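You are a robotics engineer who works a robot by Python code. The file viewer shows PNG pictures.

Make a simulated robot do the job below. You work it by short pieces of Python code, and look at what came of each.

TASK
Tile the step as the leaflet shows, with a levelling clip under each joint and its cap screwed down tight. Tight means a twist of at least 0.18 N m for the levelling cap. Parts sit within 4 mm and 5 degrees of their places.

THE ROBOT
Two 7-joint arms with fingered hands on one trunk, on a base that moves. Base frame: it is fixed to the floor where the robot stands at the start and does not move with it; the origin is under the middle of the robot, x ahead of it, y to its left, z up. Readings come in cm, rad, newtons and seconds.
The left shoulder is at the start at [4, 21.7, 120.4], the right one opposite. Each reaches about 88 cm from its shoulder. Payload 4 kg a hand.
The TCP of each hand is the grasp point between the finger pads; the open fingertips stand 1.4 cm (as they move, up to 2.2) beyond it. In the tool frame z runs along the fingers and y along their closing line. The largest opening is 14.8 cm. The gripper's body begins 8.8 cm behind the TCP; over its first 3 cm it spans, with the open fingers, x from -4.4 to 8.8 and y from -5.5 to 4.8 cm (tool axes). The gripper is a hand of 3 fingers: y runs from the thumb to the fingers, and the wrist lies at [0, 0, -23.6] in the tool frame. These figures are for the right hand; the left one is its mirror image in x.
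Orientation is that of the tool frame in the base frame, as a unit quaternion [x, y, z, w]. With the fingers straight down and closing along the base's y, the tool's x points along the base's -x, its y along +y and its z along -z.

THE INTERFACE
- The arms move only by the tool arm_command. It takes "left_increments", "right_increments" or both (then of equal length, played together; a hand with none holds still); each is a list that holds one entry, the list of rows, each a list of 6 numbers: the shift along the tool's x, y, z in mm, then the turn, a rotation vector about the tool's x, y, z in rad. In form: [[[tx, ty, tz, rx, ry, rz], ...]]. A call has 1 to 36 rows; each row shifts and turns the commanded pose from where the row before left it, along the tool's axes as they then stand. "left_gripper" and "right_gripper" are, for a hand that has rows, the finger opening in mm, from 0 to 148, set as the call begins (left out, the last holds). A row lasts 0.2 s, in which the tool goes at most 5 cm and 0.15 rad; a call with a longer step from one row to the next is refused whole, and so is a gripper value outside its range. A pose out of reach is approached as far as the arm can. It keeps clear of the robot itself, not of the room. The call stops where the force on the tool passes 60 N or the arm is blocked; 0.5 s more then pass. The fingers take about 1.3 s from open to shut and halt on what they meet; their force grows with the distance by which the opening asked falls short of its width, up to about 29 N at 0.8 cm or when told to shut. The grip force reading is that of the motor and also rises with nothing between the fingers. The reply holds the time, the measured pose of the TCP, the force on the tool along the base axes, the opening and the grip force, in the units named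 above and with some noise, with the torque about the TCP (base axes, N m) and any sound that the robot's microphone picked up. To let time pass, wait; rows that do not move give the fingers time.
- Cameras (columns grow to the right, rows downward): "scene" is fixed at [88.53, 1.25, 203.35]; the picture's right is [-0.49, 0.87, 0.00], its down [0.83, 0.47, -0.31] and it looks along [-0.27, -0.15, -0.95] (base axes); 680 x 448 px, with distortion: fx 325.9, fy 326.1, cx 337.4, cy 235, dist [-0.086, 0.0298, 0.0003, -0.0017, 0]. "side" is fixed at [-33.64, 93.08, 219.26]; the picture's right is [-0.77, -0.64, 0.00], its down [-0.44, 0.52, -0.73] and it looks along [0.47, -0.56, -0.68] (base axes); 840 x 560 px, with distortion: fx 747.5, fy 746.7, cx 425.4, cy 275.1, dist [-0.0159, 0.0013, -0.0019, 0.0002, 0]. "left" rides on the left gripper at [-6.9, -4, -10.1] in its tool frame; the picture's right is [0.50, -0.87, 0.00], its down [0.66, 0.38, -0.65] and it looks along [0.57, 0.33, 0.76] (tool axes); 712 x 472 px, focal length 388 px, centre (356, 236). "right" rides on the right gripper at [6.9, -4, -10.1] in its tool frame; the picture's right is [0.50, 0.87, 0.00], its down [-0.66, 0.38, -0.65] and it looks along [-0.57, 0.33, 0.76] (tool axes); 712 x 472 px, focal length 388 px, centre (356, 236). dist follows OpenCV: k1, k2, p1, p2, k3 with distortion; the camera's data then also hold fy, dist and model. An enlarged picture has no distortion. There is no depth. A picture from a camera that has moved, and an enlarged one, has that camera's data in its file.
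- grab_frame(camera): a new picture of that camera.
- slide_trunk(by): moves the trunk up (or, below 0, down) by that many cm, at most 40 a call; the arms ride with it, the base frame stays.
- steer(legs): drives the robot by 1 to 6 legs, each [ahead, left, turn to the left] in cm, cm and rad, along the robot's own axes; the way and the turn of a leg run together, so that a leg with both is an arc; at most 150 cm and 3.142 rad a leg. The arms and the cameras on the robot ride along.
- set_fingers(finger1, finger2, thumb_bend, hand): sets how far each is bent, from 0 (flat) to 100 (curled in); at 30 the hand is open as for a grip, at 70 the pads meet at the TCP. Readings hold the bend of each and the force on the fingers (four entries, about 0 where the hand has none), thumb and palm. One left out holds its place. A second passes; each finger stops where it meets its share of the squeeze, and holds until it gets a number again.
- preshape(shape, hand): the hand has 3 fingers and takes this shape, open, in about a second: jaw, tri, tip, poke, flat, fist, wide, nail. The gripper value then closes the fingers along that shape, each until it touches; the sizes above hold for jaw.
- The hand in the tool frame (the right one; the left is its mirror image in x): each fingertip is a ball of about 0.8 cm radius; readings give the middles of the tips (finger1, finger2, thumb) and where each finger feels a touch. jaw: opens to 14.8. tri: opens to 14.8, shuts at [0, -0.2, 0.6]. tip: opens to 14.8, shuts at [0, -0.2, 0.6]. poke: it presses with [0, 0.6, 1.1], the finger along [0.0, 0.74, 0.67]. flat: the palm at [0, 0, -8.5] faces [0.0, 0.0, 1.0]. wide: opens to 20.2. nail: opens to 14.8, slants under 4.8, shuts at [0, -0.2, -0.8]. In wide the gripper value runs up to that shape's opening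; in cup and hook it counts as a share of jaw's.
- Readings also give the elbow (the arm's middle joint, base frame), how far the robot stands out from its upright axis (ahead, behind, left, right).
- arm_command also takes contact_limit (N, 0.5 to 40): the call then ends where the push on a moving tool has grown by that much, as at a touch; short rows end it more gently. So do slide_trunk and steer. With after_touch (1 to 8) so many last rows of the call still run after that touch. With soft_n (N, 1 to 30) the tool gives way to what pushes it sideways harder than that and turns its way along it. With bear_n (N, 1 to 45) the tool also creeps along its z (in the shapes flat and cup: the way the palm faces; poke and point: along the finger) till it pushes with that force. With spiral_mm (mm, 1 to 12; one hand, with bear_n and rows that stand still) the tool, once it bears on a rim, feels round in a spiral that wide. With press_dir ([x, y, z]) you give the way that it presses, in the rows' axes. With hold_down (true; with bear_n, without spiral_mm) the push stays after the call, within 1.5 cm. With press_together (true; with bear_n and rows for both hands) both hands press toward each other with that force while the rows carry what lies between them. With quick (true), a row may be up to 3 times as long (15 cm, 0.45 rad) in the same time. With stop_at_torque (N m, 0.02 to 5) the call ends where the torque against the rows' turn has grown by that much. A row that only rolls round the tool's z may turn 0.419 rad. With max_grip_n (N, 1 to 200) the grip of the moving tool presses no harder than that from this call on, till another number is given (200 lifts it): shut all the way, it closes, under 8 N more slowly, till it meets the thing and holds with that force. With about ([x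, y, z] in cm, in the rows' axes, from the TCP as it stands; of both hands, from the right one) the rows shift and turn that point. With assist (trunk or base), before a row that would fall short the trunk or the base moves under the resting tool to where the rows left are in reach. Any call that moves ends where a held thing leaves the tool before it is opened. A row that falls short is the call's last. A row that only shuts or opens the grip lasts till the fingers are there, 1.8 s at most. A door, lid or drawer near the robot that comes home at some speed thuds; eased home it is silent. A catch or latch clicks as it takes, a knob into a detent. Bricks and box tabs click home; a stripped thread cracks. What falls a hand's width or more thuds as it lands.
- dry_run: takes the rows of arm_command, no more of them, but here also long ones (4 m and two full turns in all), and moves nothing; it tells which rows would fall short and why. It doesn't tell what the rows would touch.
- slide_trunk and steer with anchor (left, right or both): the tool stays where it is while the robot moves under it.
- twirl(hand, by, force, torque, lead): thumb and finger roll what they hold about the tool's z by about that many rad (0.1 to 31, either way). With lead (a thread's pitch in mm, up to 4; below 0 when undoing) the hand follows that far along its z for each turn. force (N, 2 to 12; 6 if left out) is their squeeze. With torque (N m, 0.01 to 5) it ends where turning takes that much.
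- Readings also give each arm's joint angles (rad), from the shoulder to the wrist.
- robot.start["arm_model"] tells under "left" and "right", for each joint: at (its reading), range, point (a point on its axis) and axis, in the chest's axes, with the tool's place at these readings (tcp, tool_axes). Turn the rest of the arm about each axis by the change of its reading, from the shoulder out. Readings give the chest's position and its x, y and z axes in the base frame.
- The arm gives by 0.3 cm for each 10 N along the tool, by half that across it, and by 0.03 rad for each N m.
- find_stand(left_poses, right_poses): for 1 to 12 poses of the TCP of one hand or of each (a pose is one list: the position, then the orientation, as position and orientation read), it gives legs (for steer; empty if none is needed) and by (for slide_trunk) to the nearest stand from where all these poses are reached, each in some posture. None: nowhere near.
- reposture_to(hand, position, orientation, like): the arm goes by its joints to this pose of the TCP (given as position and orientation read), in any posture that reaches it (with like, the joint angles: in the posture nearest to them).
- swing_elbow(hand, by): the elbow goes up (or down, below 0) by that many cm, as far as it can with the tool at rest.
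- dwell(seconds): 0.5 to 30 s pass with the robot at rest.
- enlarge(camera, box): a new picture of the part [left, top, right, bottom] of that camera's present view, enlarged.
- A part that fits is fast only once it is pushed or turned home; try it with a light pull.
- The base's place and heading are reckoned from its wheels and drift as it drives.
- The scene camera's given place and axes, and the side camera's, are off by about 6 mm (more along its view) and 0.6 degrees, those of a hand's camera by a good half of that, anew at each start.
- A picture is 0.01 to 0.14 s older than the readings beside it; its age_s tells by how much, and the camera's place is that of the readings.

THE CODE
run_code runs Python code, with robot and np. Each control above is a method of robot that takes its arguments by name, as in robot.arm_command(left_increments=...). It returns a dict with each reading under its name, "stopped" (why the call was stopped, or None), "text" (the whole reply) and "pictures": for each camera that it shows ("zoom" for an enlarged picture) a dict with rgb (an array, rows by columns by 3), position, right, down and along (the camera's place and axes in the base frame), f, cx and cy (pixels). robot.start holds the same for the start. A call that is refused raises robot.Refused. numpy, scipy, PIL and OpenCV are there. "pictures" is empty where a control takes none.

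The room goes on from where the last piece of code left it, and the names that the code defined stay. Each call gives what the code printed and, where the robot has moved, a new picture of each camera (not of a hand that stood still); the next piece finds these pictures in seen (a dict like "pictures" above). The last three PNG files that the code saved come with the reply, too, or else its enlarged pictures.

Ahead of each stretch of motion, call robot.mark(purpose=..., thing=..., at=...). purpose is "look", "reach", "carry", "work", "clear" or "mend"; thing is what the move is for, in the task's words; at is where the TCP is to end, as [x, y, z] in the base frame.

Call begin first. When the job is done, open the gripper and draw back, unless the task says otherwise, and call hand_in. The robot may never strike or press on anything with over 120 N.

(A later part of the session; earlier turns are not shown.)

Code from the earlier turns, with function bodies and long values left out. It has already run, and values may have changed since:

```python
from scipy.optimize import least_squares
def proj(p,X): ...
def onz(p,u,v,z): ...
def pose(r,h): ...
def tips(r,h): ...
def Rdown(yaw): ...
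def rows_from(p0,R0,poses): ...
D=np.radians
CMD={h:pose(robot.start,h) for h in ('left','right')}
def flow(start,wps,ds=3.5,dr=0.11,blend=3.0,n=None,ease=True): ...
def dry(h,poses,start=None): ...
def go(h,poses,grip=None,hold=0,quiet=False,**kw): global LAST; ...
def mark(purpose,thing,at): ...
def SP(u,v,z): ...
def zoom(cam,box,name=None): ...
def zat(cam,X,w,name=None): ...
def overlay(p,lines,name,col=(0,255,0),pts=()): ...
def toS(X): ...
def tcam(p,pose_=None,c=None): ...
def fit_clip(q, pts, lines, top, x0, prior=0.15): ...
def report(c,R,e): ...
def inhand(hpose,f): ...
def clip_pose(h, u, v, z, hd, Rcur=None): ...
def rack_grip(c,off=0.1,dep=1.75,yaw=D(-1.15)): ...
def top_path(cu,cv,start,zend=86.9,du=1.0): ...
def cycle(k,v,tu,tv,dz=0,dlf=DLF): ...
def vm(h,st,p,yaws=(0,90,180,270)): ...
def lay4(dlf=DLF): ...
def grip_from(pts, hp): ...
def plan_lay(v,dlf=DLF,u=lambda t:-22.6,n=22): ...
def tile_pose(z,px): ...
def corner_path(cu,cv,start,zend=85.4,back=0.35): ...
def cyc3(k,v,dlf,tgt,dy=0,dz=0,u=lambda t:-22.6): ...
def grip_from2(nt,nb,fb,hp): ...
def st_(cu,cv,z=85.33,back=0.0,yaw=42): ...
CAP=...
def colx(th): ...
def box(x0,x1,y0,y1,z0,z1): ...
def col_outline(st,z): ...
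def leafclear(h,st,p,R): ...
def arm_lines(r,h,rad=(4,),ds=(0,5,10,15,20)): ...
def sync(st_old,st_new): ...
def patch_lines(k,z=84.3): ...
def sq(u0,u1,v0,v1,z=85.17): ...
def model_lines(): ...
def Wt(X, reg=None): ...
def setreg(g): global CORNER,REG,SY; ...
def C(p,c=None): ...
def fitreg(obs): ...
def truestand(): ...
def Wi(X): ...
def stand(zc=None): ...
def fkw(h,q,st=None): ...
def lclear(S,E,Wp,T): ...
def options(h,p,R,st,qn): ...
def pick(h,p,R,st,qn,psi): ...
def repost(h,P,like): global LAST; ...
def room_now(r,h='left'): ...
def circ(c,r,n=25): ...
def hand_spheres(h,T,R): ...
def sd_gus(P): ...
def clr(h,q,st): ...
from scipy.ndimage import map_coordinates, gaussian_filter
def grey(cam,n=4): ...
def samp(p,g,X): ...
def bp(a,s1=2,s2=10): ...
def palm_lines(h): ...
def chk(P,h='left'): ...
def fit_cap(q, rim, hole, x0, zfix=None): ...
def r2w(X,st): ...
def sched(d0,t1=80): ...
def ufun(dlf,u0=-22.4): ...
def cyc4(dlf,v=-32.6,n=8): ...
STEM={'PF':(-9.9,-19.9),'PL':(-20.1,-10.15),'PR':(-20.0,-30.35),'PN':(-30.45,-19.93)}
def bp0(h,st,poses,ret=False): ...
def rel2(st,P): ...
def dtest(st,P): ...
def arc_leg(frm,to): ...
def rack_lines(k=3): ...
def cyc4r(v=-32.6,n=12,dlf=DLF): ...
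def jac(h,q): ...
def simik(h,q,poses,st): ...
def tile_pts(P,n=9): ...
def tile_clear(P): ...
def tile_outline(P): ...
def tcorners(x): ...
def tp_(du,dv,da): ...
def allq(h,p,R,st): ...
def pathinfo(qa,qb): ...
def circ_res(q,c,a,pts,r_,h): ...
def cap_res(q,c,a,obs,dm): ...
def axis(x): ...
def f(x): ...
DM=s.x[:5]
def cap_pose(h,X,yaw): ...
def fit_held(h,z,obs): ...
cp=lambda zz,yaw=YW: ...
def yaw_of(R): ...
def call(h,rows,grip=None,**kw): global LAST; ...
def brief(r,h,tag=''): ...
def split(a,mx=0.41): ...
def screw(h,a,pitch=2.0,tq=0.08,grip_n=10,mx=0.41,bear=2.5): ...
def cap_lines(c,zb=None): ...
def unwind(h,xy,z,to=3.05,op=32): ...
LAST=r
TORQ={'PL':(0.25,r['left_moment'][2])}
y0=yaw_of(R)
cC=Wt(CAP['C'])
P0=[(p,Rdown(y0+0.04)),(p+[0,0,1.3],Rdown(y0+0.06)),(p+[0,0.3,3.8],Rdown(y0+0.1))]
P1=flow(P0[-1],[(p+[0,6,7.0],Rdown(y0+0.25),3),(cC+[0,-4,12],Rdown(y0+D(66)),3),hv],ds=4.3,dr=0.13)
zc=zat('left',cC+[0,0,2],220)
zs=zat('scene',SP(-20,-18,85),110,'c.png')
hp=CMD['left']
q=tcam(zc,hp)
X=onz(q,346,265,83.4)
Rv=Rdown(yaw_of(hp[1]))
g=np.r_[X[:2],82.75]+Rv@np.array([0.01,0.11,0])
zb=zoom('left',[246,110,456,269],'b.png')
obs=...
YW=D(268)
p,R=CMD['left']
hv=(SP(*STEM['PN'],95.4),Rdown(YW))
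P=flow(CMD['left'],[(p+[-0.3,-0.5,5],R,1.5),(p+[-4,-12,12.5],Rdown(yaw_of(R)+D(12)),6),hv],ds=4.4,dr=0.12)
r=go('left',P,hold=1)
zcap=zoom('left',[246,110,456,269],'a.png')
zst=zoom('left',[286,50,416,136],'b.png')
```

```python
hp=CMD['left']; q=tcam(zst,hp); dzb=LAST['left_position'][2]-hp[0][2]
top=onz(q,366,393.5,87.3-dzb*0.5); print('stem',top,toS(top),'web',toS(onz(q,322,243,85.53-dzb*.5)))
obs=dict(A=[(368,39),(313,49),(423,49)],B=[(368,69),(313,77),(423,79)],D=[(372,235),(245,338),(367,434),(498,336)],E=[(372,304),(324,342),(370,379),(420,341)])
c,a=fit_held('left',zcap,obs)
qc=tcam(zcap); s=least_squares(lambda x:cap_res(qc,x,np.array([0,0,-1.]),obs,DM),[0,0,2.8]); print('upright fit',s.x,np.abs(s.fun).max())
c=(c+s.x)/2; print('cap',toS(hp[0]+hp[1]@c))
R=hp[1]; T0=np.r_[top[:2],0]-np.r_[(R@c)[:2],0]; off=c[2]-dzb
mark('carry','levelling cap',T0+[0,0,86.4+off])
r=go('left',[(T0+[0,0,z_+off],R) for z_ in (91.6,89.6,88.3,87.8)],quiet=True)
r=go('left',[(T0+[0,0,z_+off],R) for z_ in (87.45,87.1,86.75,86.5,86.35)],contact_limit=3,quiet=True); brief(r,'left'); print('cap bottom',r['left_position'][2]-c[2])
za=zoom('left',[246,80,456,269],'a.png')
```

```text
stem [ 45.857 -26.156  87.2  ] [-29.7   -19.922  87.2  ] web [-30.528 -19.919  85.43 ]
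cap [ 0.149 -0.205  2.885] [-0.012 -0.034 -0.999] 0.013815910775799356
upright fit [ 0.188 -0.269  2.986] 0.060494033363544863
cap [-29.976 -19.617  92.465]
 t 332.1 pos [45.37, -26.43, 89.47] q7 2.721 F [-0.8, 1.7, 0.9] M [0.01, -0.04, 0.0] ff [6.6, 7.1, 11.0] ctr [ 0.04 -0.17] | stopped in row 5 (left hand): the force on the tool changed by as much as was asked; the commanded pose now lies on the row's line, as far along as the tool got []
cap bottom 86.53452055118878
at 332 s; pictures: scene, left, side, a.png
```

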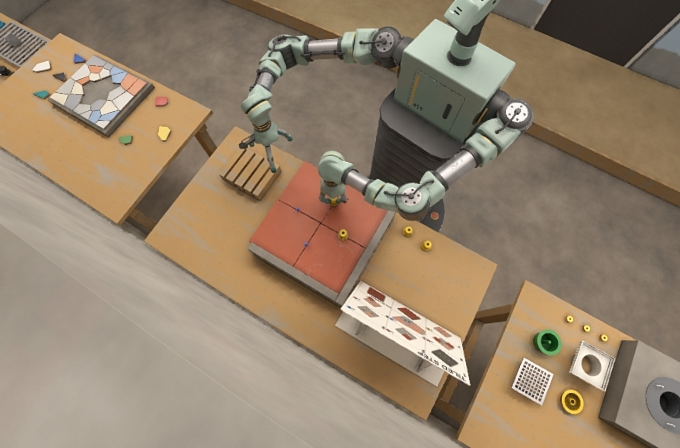

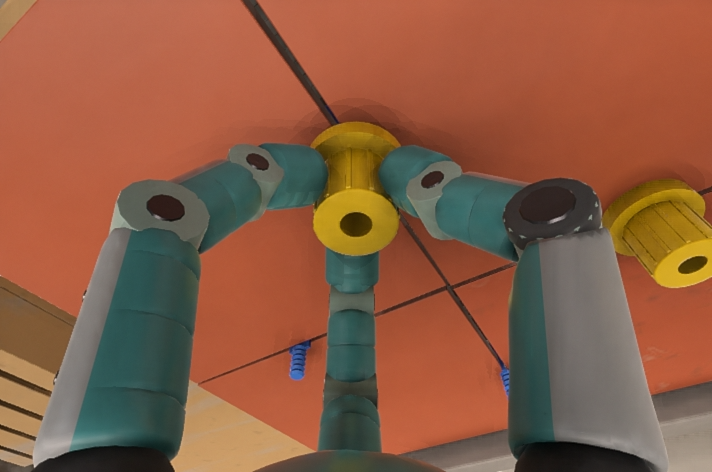

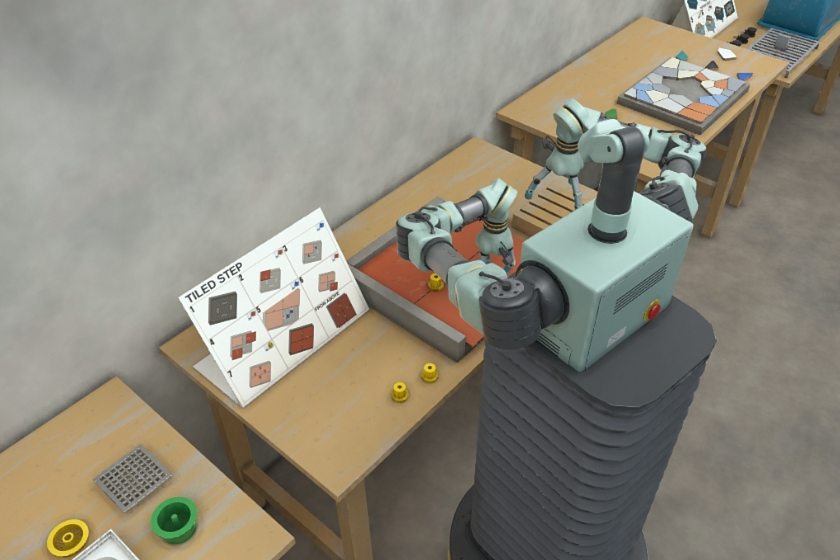

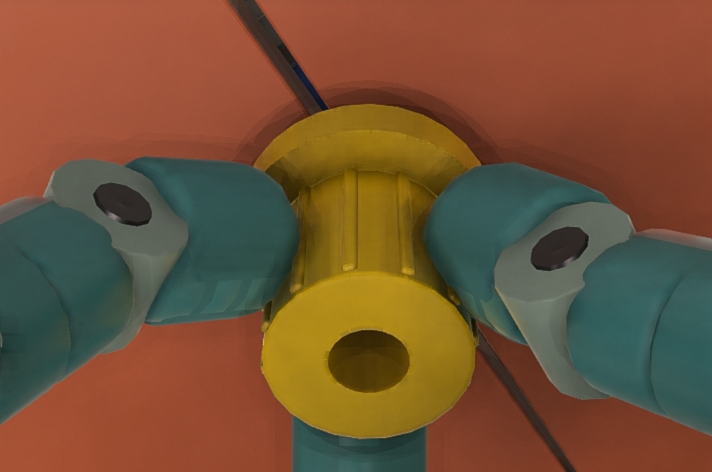

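```python
def first_stroke(h,S,e,z0,yaw0,a=5.6):
    steps=[0.12,0.2,0.3]; rest=a-sum(steps)-0.2; n=int(np.ceil(rest/0.41)); steps+=[rest/n]*n+[0.2]
    ang=np.cumsum(steps); P=[]
    for x in ang:
        R=Rdown(yaw0-x); P.append((np.r_[S[:2],z0-0.06-0.3*x/(2*np.pi)]-R@np.array([e[0],e[1],0]),R))
    rows=rows_from(*CMD[h],P); rows=[[float(v) for v in r_[:3]]+[0.,0.,float(r_[5])] for r_ in rows]
    r=call(h,rows,bear_n=3,stop_at_torque=0.1); CMD[h]=(np.r_[P[-1][0][:2],r[h+'_position'][2]],P[-1][1])
    if r['stopped']: CMD[h]=pose(r,h)
    brief(r,h,'first'); return r
S0=np.array([45.76,-26.2,0]); zr=LAST['left_position'][2]; CMD['left']=(np.r_[T0[:2],zr],Rdown(YW))
mark('work','levelling cap',S0+[0,0,88.0]); r=first_stroke('left',S0,(0.04,-0.12),zr,YW)
za=zoom('left',[246,80,456,269],'a.png')
```

```text
first t 336.5 pos [45.56, -26.31, 89.11] q7 -2.677 F [-1.8, 0.2, 2.7] M [-0.02, 0.03, 0.03] ff [7.5, 7.6, 11.5] ctr [ 0.07 -0.19] | None []
at 336 s; pictures: scene, left, side, a.png
```

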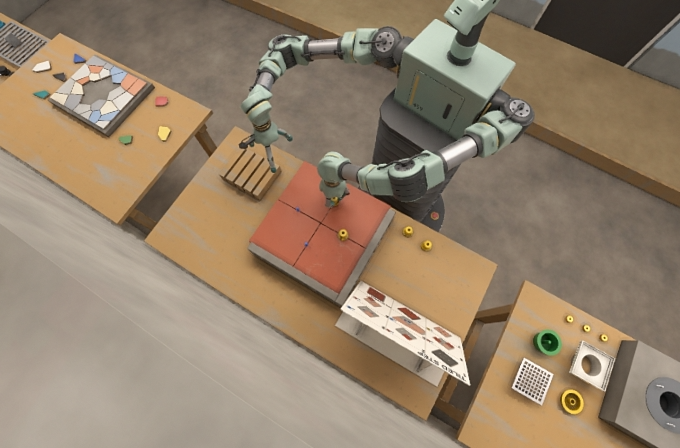

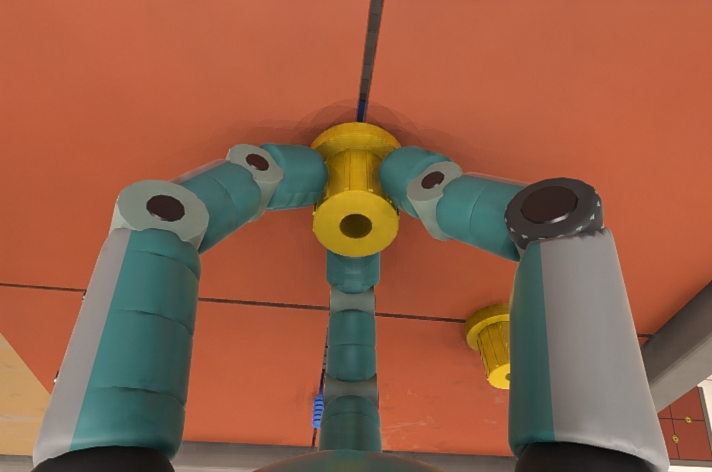

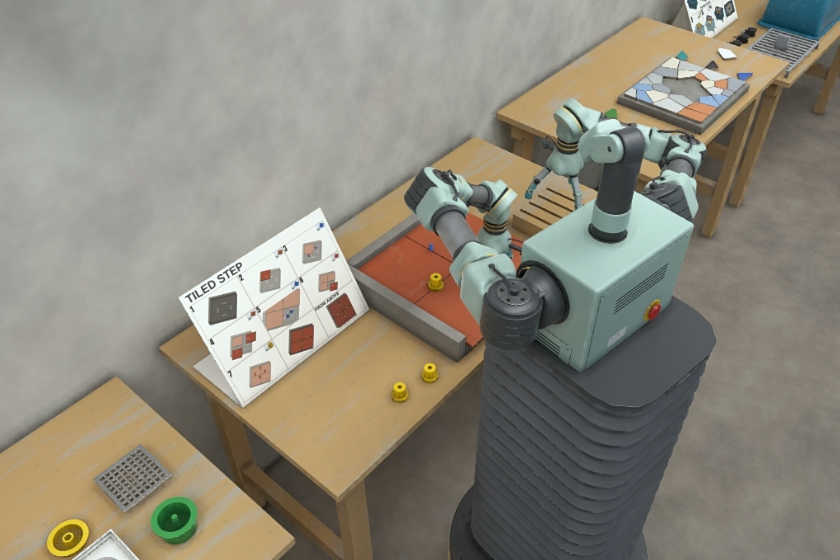

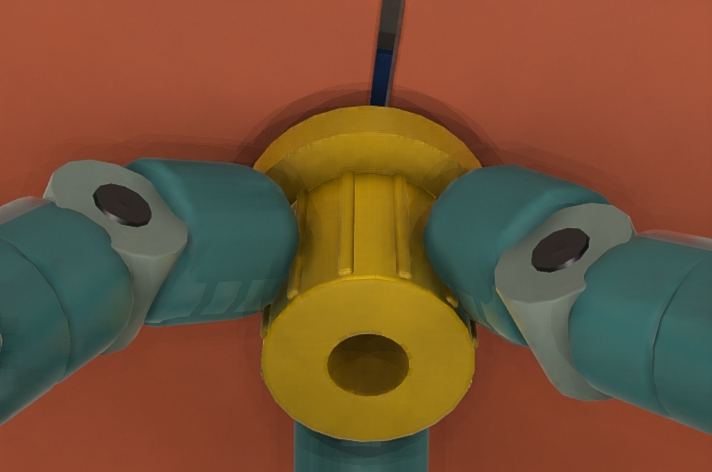

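```python
def ctr(r,h):
    T=np.array(r[h+'_fingertips'])[:,:2]; A_=2*(T[1:]-T[0]); return np.linalg.solve(A_,(T[1:]**2).sum(1)-(T[0]**2).sum())
def recentre(h,S,gain=0.6):
    p,R=CMD[h]; e=ctr(LAST,h); est=p[:2]+(R@np.r_[e,0])[:2]+0.02*np.array(LAST[h+'_wrist_force'][:2]); return np.r_[S[:2]+gain*(est-S[:2]),0]
def run_down(h,S,zb,n=3):
    for i in range(n):
        S=recentre(h,S); r=unwind(h,S,zb+2.8); r=screw(h,5.8,pitch=3,tq=0.08,grip_n=8,mx=0.41,bear=1.5); zb-=0.28; print('   centre',S.round(2))
        if r['stopped']: break
    return S,zb,r
S0,zb_,r=run_down('left',S0,86.17)
za=zoom('left',[246,80,456,269],'a.png'); zs=zat('scene',SP(-27,-22,85),110,'b.png')
```

```text
unwound t 340.3 pos [45.45, -26.01, 88.84] q7 2.744 F [-0.4, -0.4, 0.1] M [-0.03, -0.02, 0.02] ff [0.1, 0.0, 0.0] ctr [ 0.01 -0.08] | None []
turned 5.48 t 346.4 pos [45.47, -26.31, 88.38] q7 -2.74 F [0.3, 0.5, 0.0] M [0.01, 0.02, 0.02] ff [7.6, 5.8, 6.9] ctr [0.11 0.02] | None []
   centre [ 45.73 -26.15   0.  ]
unwound t 350.3 pos [45.48, -26.08, 88.7] q7 2.707 F [0.4, 0.0, -0.5] M [0.04, -0.01, 0.0] ff [0.0, 0.1, 0.0] ctr [0.09 0.02] | None []
turned 5.46 t 356.4 pos [45.61, -26.07, 88.13] q7 -2.749 F [0.7, -1.2, 1.8] M [0.03, 0.0, 0.04] ff [8.0, 7.0, 5.5] ctr [-0.06 -0.07] | None []
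   centre [ 45.79 -26.12   0.  ]
unwound t 360.4 pos [45.58, -26.05, 88.53] q7 2.765 F [0.1, 0.2, 0.2] M [0.02, 0.02, 0.0] ff [0.1, 0.0, 0.1] ctr [0.02 0.03] | None []
turned 5.51 t 366.3 pos [45.47, -26.11, 88.02] q7 -2.74 F [-0.9, -0.7, 2.3] M [-0.01, -0.04, 0.01] ff [7.6, 8.4, 6.1] ctr [ 0.   -0.03] | None []
   centre [ 45.75 -26.12   0.  ]
at 366 s; pictures: scene, left, side, a.png, b.png
```

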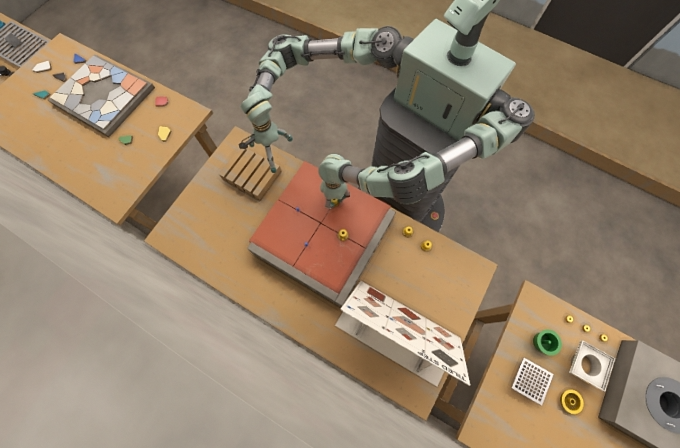

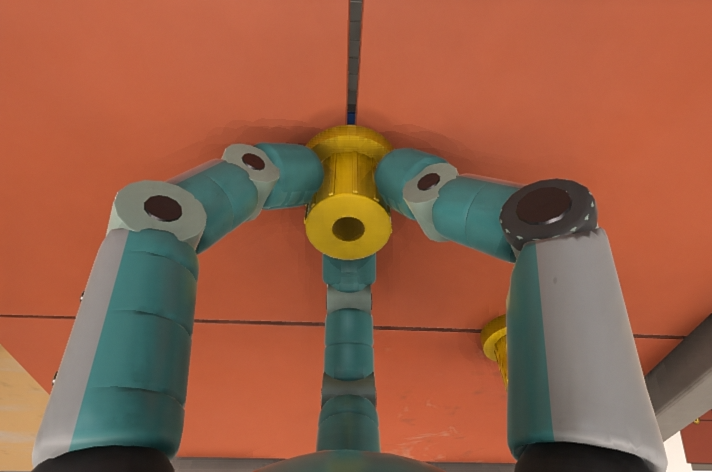

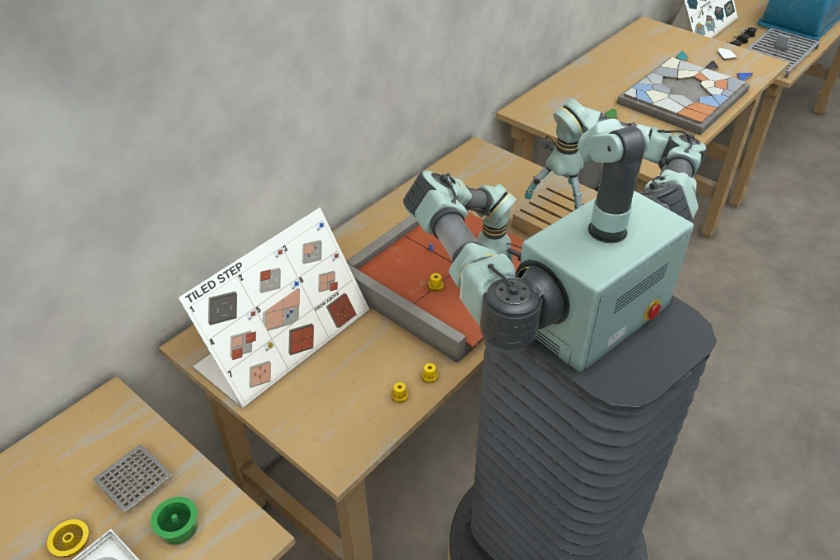

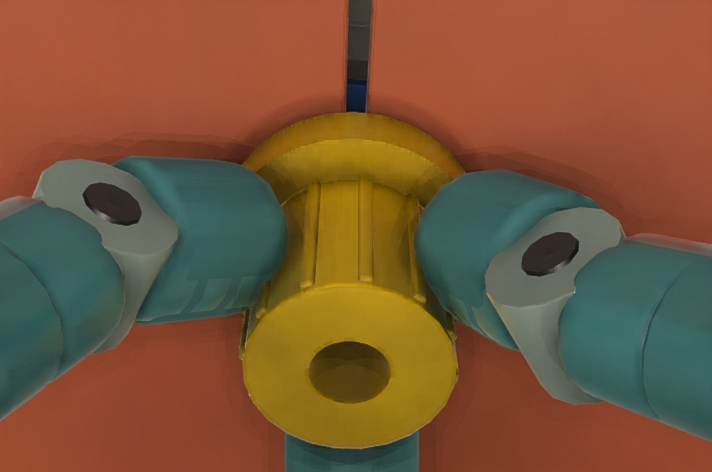

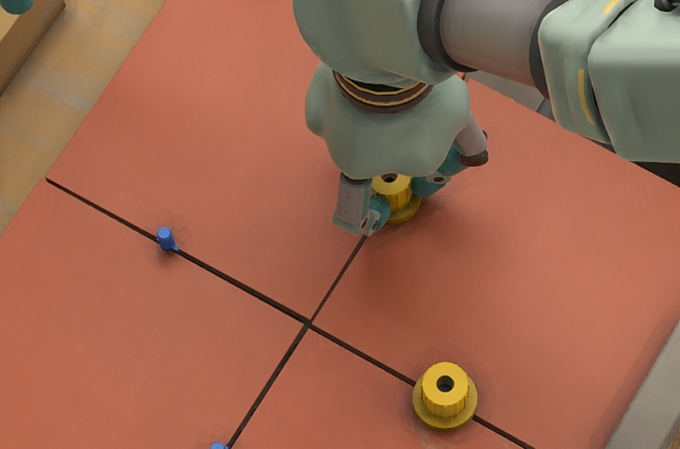

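```python
def tighten(h,goal=0.245):
    out=[]
    for i in range(6):
        n=3 if i==0 else 1
        r=call(h,[[0,0,0.02,0,0,0.05]]*n+[[0]*6],grip=0,max_grip_n=19); brief(r,h,'tighten'); m=r[h+'_moment'][2]; out.append(m)
        if r['stopped'] or m>goal: break
    return out
S0=recentre('left',S0); r=unwind('left',S0,88.12,to=2.0)
r=screw('left',4.7,pitch=3,tq=0.08,grip_n=12,mx=0.22,bear=1.5); za=zoom('left',[246,80,456,269],'a.png')
if r['stopped']: TORQ['PN']=tighten('left')
zb=zoom('left',[246,80,456,269],'b.png')
```

```text
unwound t 369.7 pos [45.43, -25.99, 88.09] q7 1.761 F [-0.3, 0.3, -0.2] M [0.02, 0.03, 0.0] ff [0.0, 0.1, 0.0] ctr [ 0.04 -0.02] | None []
turned 2.24 t 374.5 pos [45.51, -26.1, 87.97] q7 -0.478 F [0.1, -1.8, -0.3] M [-0.01, -0.03, 0.08] ff [8.6, 10.8, 10.8] ctr [ 0.09 -0.03] | stopped in row 15 (left hand): the torque grew by the amount asked; the commanded pose is now the measured one []
tighten t 375.5 pos [45.46, -26.2, 88.03] q7 -0.611 F [0.1, -1.8, 0.0] M [-0.01, 0.03, 0.2] ff [14.3, 19.8, 18.6] ctr [ 0.14 -0.01] | None []
tighten t 376.2 pos [45.45, -26.2, 88.03] q7 -0.658 F [0.2, -3.0, 1.0] M [0.03, 0.02, 0.23] ff [14.4, 19.1, 18.3] ctr [ 0.14 -0.1 ] | None []
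tighten t 376.9 pos [45.43, -26.2, 88.04] q7 -0.705 F [-0.8, -4.2, -0.6] M [-0.06, 0.0, 0.25] ff [14.5, 18.9, 19.4] ctr [ 0.14 -0.1 ] | None []
at 377 s; pictures: scene, left, side, a.png, b.png
```

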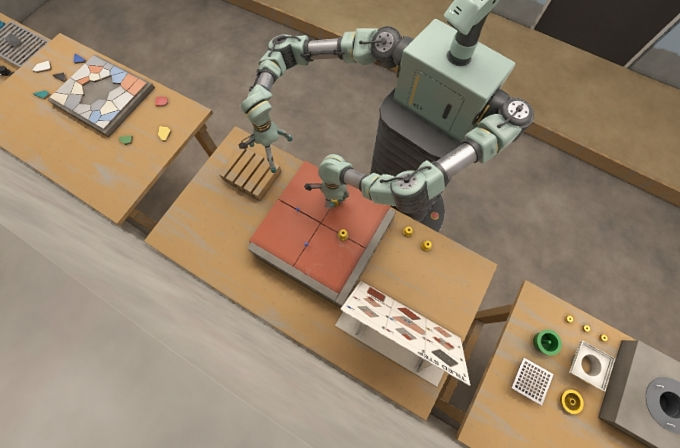

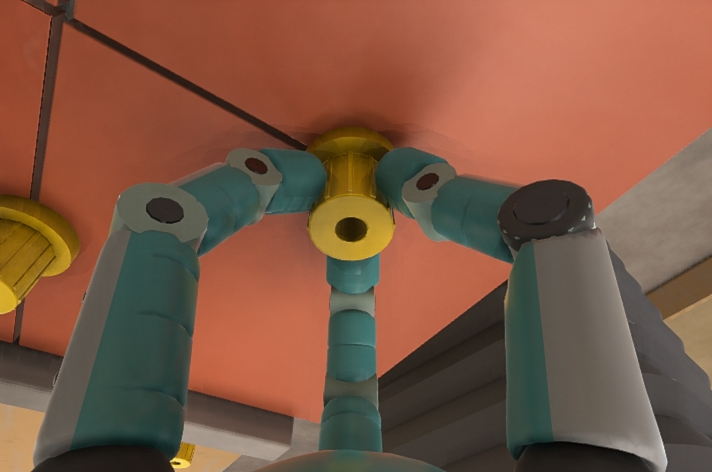

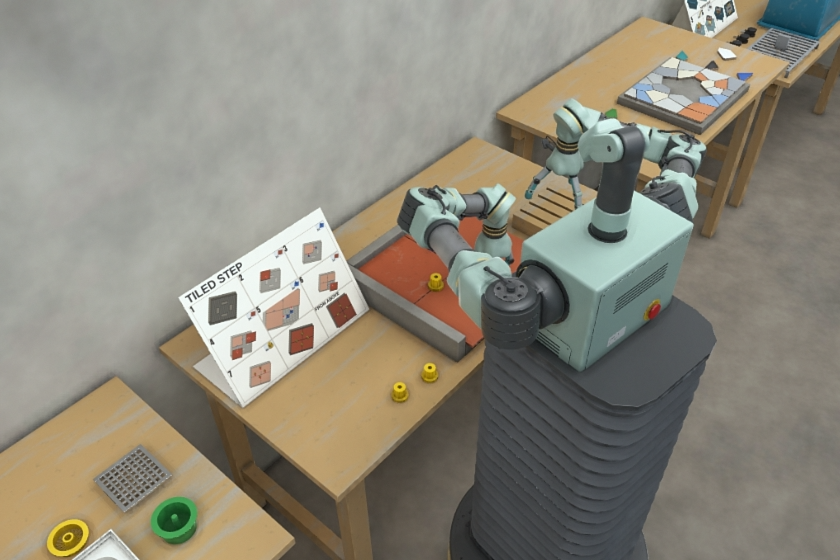

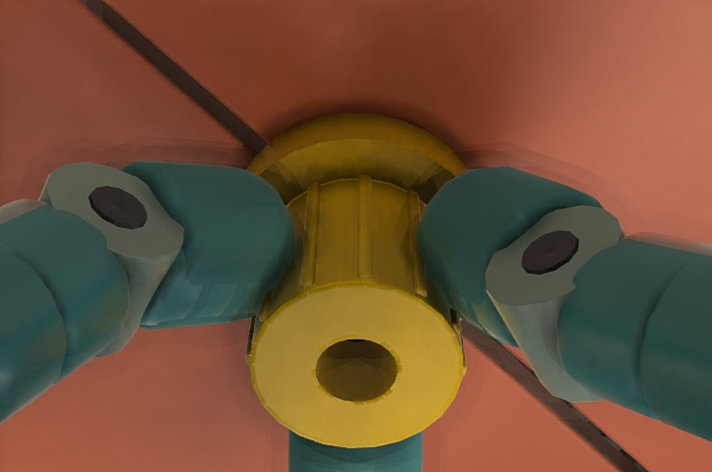

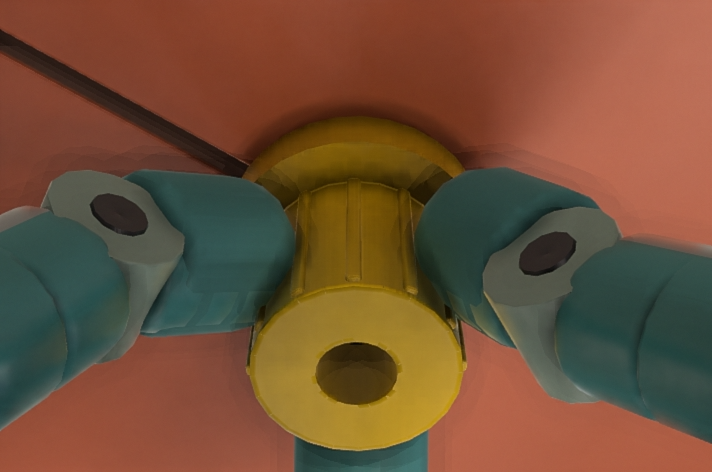

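```python
CMD['left']=pose(LAST,'left'); p,R=CMD['left']; y0=yaw_of(R); Rv=Rdown(y0+0.1)
T=np.array([55.7,-16.2,88.0])
P0=[(p,Rdown(y0+0.06)),(p+[0,0,1.3],Rv),(p+[0.3,0.3,3.4],Rv)]
P1=flow(P0[-1],[(np.r_[(p[:2]+T[:2])/2,92.6],Rv,3),(T+[0,0,3.4],Rv)],ds=3.4)
mark('clear','levelling cap',P0[-1][0]); r=go('left',P0,grip=37,quiet=True); print(r['stopped'])
mark('reach','levelling cap',T); r=go('left',P1,quiet=True); print(r['left_position'])
zc=zoom('left',[246,80,456,239],'a.png'); overlay(zc,cap_lines([55.7,-16.2,85.17]),'a.png')
zs=zat('scene',SP(-27,-22,85),110,'b.png')
```

```text
None
[55.69, -16.08, 91.43]
at 380 s; pictures: scene, left, side, a.png, b.png
```

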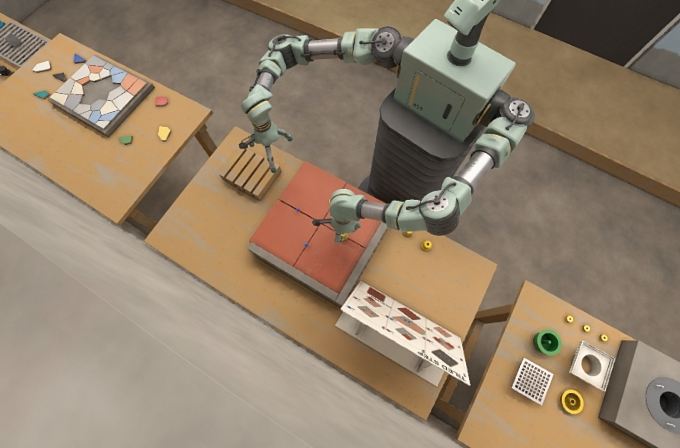

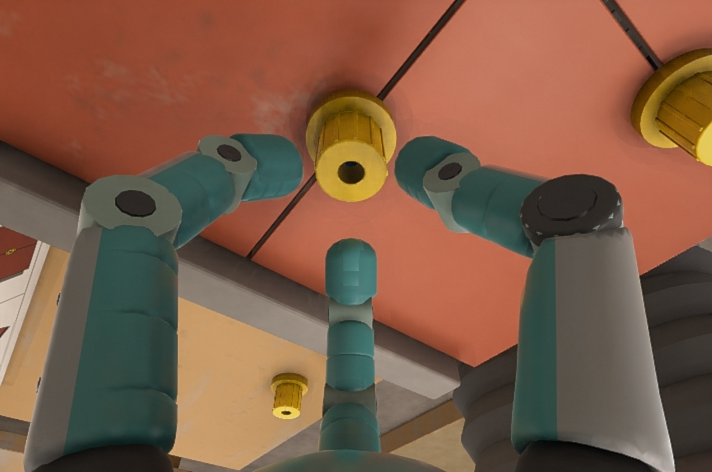

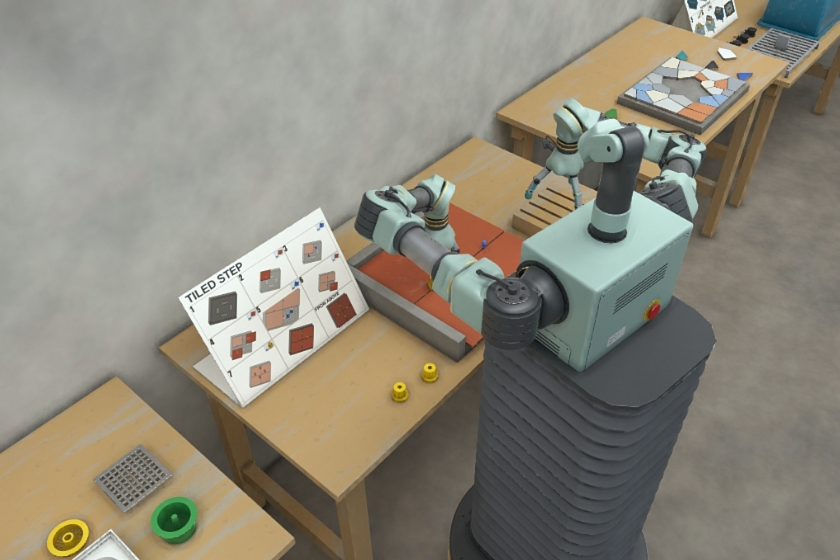

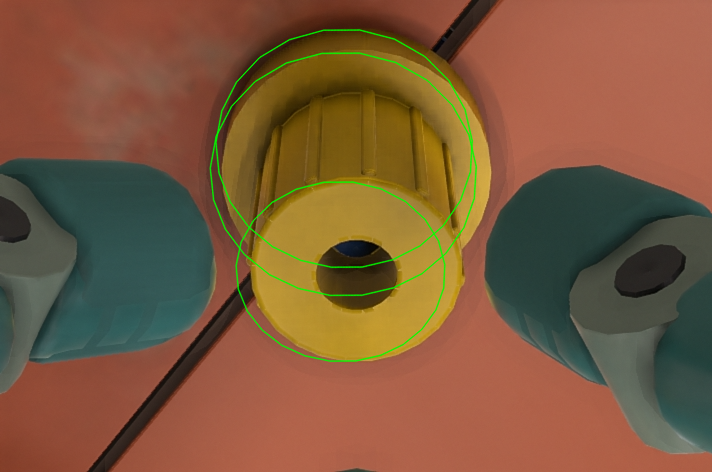

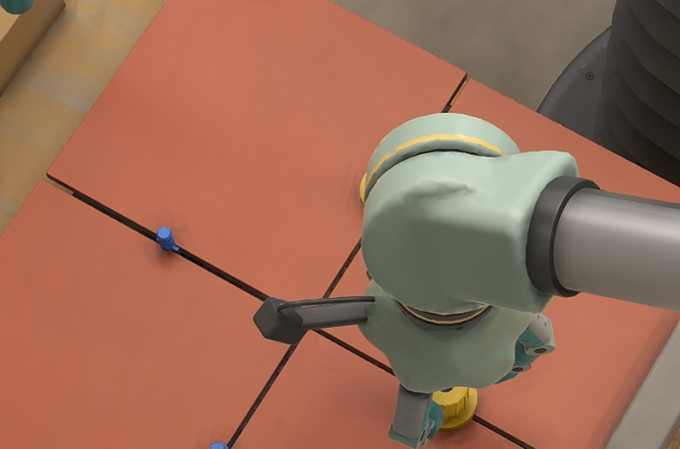

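```python
hp=CMD['left']; X=onz(tcam(zc,hp),357,275,88.6); Rv=hp[1]; T=np.r_[X[:2],88.0]+Rv@np.array([0.01,0.11,0]); print(T)
r=go('left',[(T+[0,0,2.3],Rv),(T+[0,0,0.8],Rv),(T,Rv)],quiet=True)
mark('work','levelling cap',T)
r=call('left',[[0]*6],grip=0,max_grip_n=19); brief(r,'left','grip'); za=zoom('left',[246,80,456,269],'a.png')
TORQ['PL2']=tighten('left',0.24); zb=zoom('left',[246,80,456,269],'b.png')
```

```text
[ 55.594 -16.151  88.   ]
grip t 382.5 pos [55.72, -16.17, 87.94] q7 -0.901 F [-1.7, -0.7, 0.3] M [0.03, 0.0, -0.03] ff [17.1, 14.8, 16.8] ctr [ 0.07 -0.  ] | None []
tighten t 383.8 pos [55.72, -16.32, 87.98] q7 -1.038 F [-2.6, 0.0, -0.6] M [0.0, 0.03, 0.19] ff [16.3, 17.8, 15.8] ctr [0.09 0.01] | None []
tighten t 384.5 pos [55.72, -16.32, 87.98] q7 -1.089 F [-2.8, 1.2, 0.0] M [0.0, 0.04, 0.21] ff [16.5, 18.8, 15.5] ctr [0.09 0.01] | None []
tighten t 385.5 pos [55.7, -16.3, 87.98] q7 -1.134 F [-2.4, -0.1, 0.5] M [0.02, 0.02, 0.24] ff [18.3, 19.0, 16.6] ctr [0.09 0.01] | None []
tighten t 386.2 pos [55.69, -16.29, 87.98] q7 -1.185 F [-3.7, 0.1, -0.3] M [0.01, 0.04, 0.33] ff [18.9, 18.9, 16.7] ctr [0.08 0.  ] | None []
at 386 s; pictures: scene, left, side, a.png, b.png
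```

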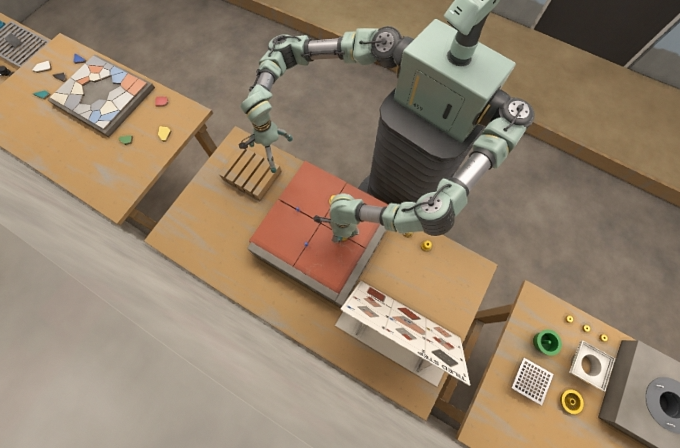

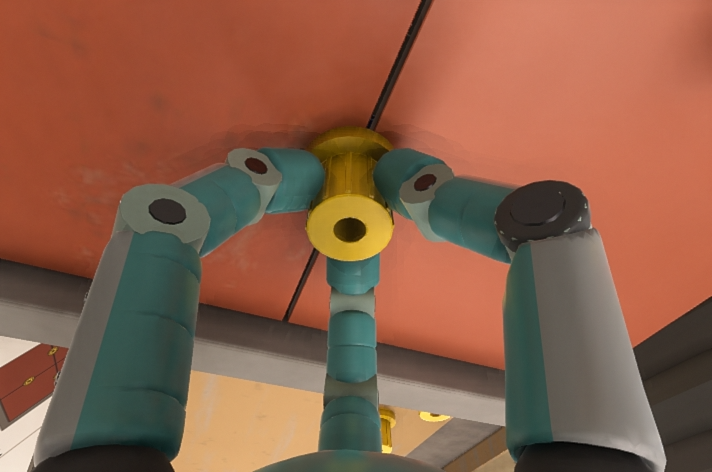

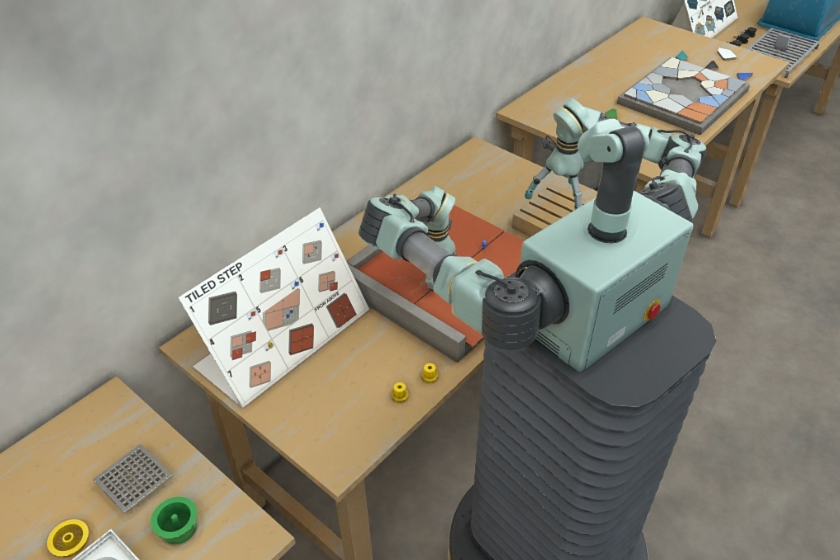

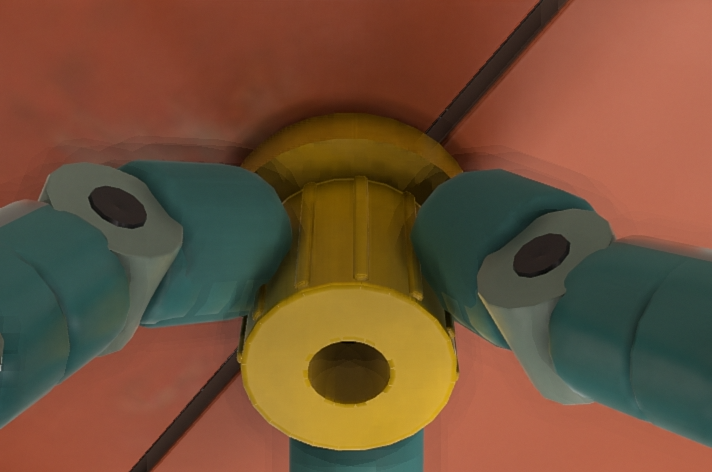

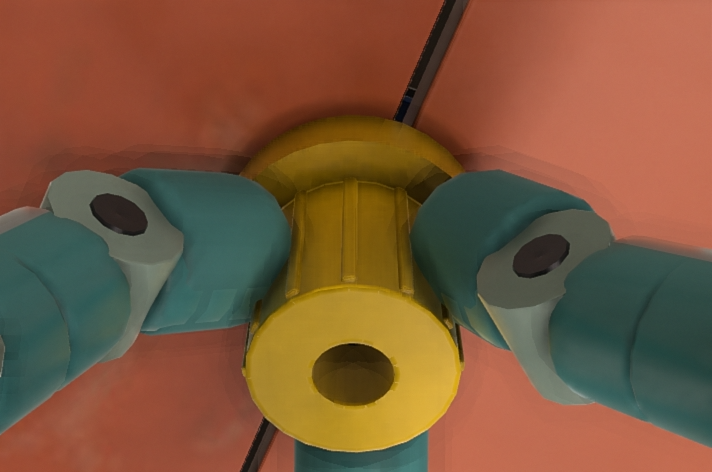

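```python
print([(k,LAST[k]) for k in LAST if k not in robot.start and k!='pictures'])
CMD['left']=pose(LAST,'left'); p,R=CMD['left']; y0=yaw_of(R); Rv=Rdown(y0+0.12)
P0=[(p,Rdown(y0+0.07)),(p+[0,0,1.3],Rv),(p+[0,0.3,3.8],Rv)]
restL=(np.array([44.,42.,100.]),Rdown(y0+D(55)))
P1=flow(P0[-1],[(p+[-2,8,8.5],Rdown(y0+0.25),4),restL],ds=4.4,dr=0.12); print(dry('left',P0+P1),chk(P1).min(0))
mark('clear','levelling cap',restL[0]); r=go('left',P0+P1,grip=44)
zs=zat('scene',SP(-20,-20,85),170,'a.png'); z1=zat('scene',SP(-30,-30,85),100,'b.png')
```

```text
[('left_touch', [[-1.16, 0.72, 0.65], [1.33, 0.68, 0.55], [-0.08, -1.21, 0.42]]), ("left joints allow a turn about the tool's z of", [1.745, -4.712])]
every row is in reach [11.2 36.3]
left t 391.2 stop: None 
 pos [44.65 42.29 99.72] err [ 0.65  0.29 -0.28] rot err deg [-0.227 -0.031 -1.034] 
 F [-0.1, 0.4, -0.3] M [0.01, 0.0, -0.02] gap 4.42 grip 0.0 ff [0.0, 0.0, 0.1, 0.0, 0.0, 0.0] 
 tips [[-2.49, 1.5, 0.65], [2.58, 1.5, 0.63], [0.03, -2.99, 0.56]] q [1.974, 1.679, -2.065, 1.944, -2.208, 1.808, -1.45] elbow [18.16, 51.12, 125.61] chest [6.09, -5.91, 127.41]
  left joints allow a turn about the tool's z of : [1.571, -4.538]
at 391 s; pictures: scene, left, side, a.png, b.png
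```

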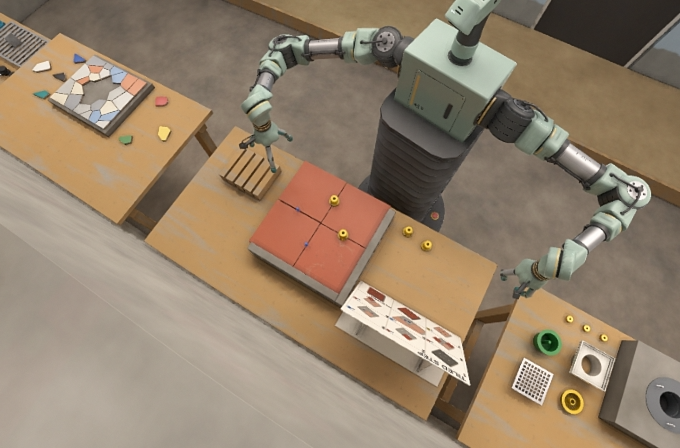

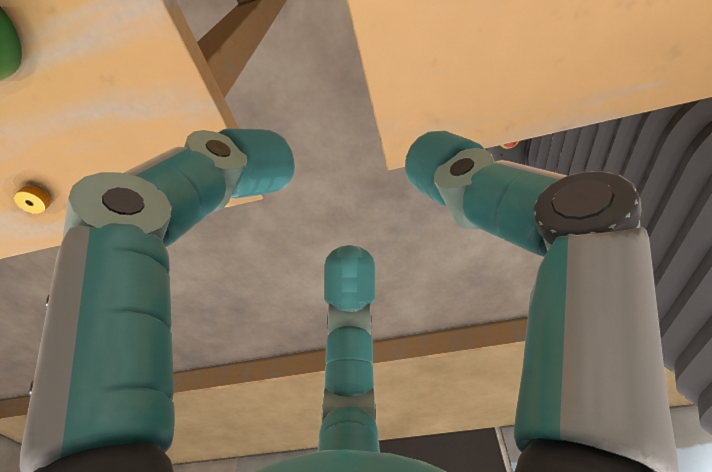

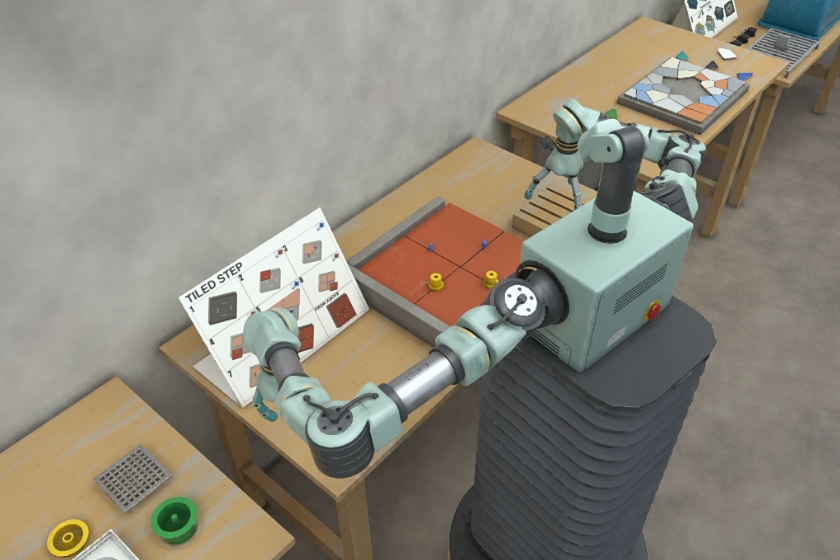

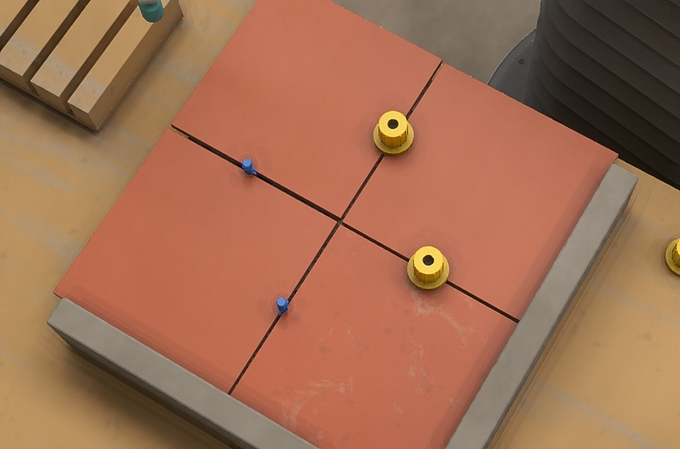

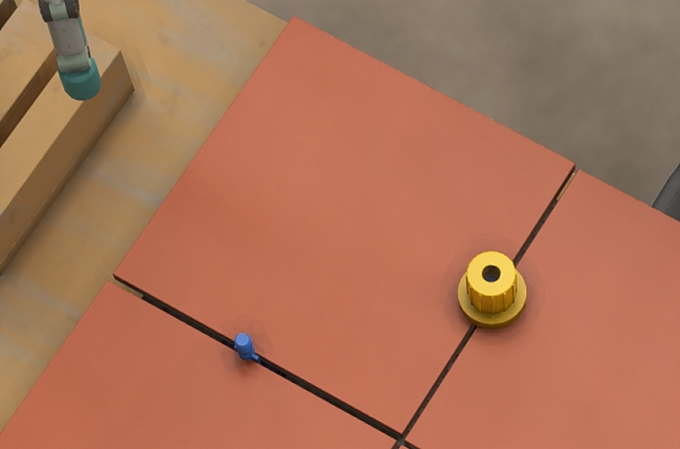

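```python
NOM={1:(-10.15,-9.96),2:(-30.40,-9.96),3:(-10.15,-30.20),4:(-30.40,-30.20)}
def measure_tile(k,cam='scene'):
    cu,cv=NOM[k]; z=zat(cam,SP(cu,cv,85.17),113); q=C(z); im=z['rgb'].astype(float); out={}
    red=im[...,0]-im[...,1]
    for name,(nu,nv) in dict(far=(1,0),near=(-1,0),left=(0,1),right=(0,-1)).items():
        pts=[]
        for t in (-8.5,-7,-5.5,-4,4,5.5,7,8.5):
            s=np.arange(9.0,10.9,0.01); prof=0
            for dt in (-.3,0,.3):
                uv=proj(q,np.array([SP(cu+nu*x+abs(nv)*(t+dt),cv+nv*x+abs(nu)*(t+dt),85.17) for x in s])); prof=prof+map_coordinates(red,[uv[:,1],uv[:,0]],order=1,mode='nearest')/3
            ref=np.median(prof[:35]); i=np.argmax(prof<0.78*ref)
            if i>0: pts.append((t,s[i]))
        pts=np.array(pts)
        if len(pts)>=4: a,b=np.polyfit(pts[:,0],pts[:,1],1); out[name]=(round(float((cu if nu else cv)+(nu+nv)*b),2),round(float(np.degrees(a)*(-(nu) if nu else nv)),2))
    return out
def survey():
    M={}
    for k in NOM:
        o=measure_tile(k); M[k]=o; print(k,o)
        if len(o)==4: print('    centre off',round((o['far'][0]+o['near'][0])/2-NOM[k][0],2),round((o['left'][0]+o['right'][0])/2-NOM[k][1],2),'size',round(o['far'][0]-o['near'][0],2),round(o['left'][0]-o['right'][0],2))
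    return M
M=survey(); z=zat('scene',SP(-20.2,-30.3,85.5),40,'a.png')
```

```text
1 {'far': (-0.35, 0.1), 'near': (-19.96, 0.07), 'left': (-0.21, -0.03), 'right': (-19.81, 0.11)}
    centre off -0.01 -0.05 size 19.61 19.6
2 {'far': (-20.34, 0.14), 'near': (-40.22, 0.18), 'left': (-0.21, -0.21), 'right': (-19.86, 0.11)}
    centre off 0.12 -0.07 size 19.88 19.65
3 {'far': (-0.34, 0.18), 'near': (-19.97, 0.33), 'left': (-20.22, 0.27), 'right': (-40.05, 0.32)}
    centre off -0.0 0.07 size 19.63 19.83
4 {'far': (-20.5, 0.29), 'near': (-40.36, 0.27), 'left': (-20.25, 0.22), 'right': (-40.1, 0.25)}
    centre off -0.03 0.02 size 19.86 19.85
at 391 s; pictures: a.png
```

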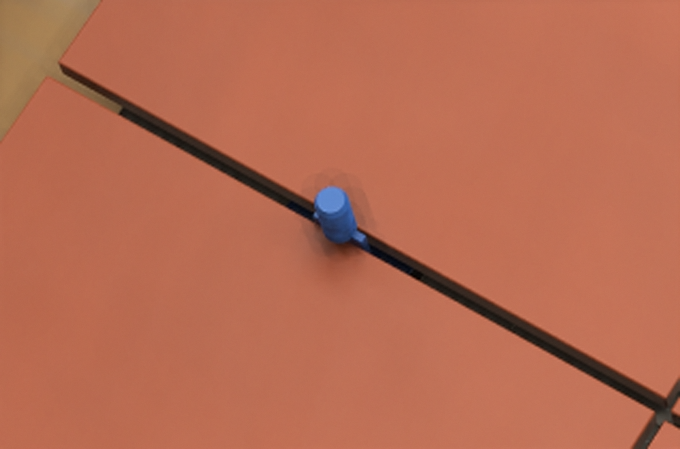

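```python
a=st_(-30.7,-30.75,87.2); b=st_(-30.55,-30.6,85.1)
P=flow(CMD['right'],[(a[0]+[0,0,1.0],a[1],1.5),b],ds=3.4,dr=0.12); Pp=[st_(u_,-30.55,85.05) for u_ in (-30.2,-29.9,-29.65,-29.4,-29.15)]
print(len(P),dry('right',P+Pp)); print([(toS(x[0]+x[1]@np.array([7.1,4.1,.6])).round(1).tolist(),toS(x[0]+x[1]@np.array([-7.1,4.1,.6])).round(1).tolist()) for x in P[-4:]])
mark('mend','last tile',Pp[-1][0]); r=go('right',P,quiet=True); brief(r,'right'); print([toS(x).round(2) for x in tips(r,'right')])
if not r['stopped'] and max(r['right_finger forces'])<1.5:
    r=go('right',Pp,contact_limit=9); print([toS(x).round(2) for x in tips(r,'right')])
z=zat('scene',SP(-25,-28,85.5),90,'a.png')
for k in (3,4): print(k,measure_tile(k))
```

```text
8 every row is in reach
[([-31.4, -44.4, 90.3], [-40.9, -33.8, 90.3]), ([-31.8, -42.0, 88.4], [-41.3, -31.4, 88.4]), ([-31.8, -41.3, 86.3], [-41.3, -30.8, 86.3]), ([-31.7, -41.2, 85.1], [-41.2, -30.7, 85.1])]
 t 393.3 pos [41.95, -39.31, 86.75] q7 -0.557 F [0.2, 0.4, -0.8] M [-0.01, 0.01, 0.0] ff [0.0, 0.1, 0.1] ctr [0.01 0.03] | None []
[array([-31.61, -40.99,  85.09]), array([-41.04, -30.37,  85.08]), array([-27.48, -27.74,  88.28])]
right t 395.0 stop: None 
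 pos [ 43.12 -39.18  86.56] err [-0.083  0.384 -0.064] rot err deg [ 0.233 -0.312 -0.142] 
 F [-7.1, -2.3, -1.1] M [-0.05, 0.04, 0.32] gap 14.68 grip 0.0 ff [0.0, 7.1, 0.0, 0.0, 0.0, 0.0] 
 tips [[7.1, 4.15, 0.68], [-7.48, 4.6, 0.3], [-0.04, -8.17, 0.52]] q [0.497, 0.948, -0.754, 2.032, -2.627, 1.707, -0.585] elbow [14.81, -58.11, 108.2] chest [6.06, -5.85, 127.45]
  right_touch : [None, [-7.13, 4.2, 0.43], None]
  right joints allow a turn about the tool's z of : [3.84, -2.793]
[array([-30.42, -40.83,  84.87]), array([-40.54, -30.33,  85.12]), array([-26.33, -27.58,  88.09])]
3 {'far': (-0.34, 0.18), 'near': (-19.97, 0.31), 'left': (-20.22, 0.3), 'right': (-40.06, 0.34)}
4 {'far': (-20.34, 1.0), 'near': (-40.13, 1.65), 'left': (-20.24, 0.95), 'right': (-39.92, -0.77)}
at 395 s; pictures: scene, right, side, a.png
```

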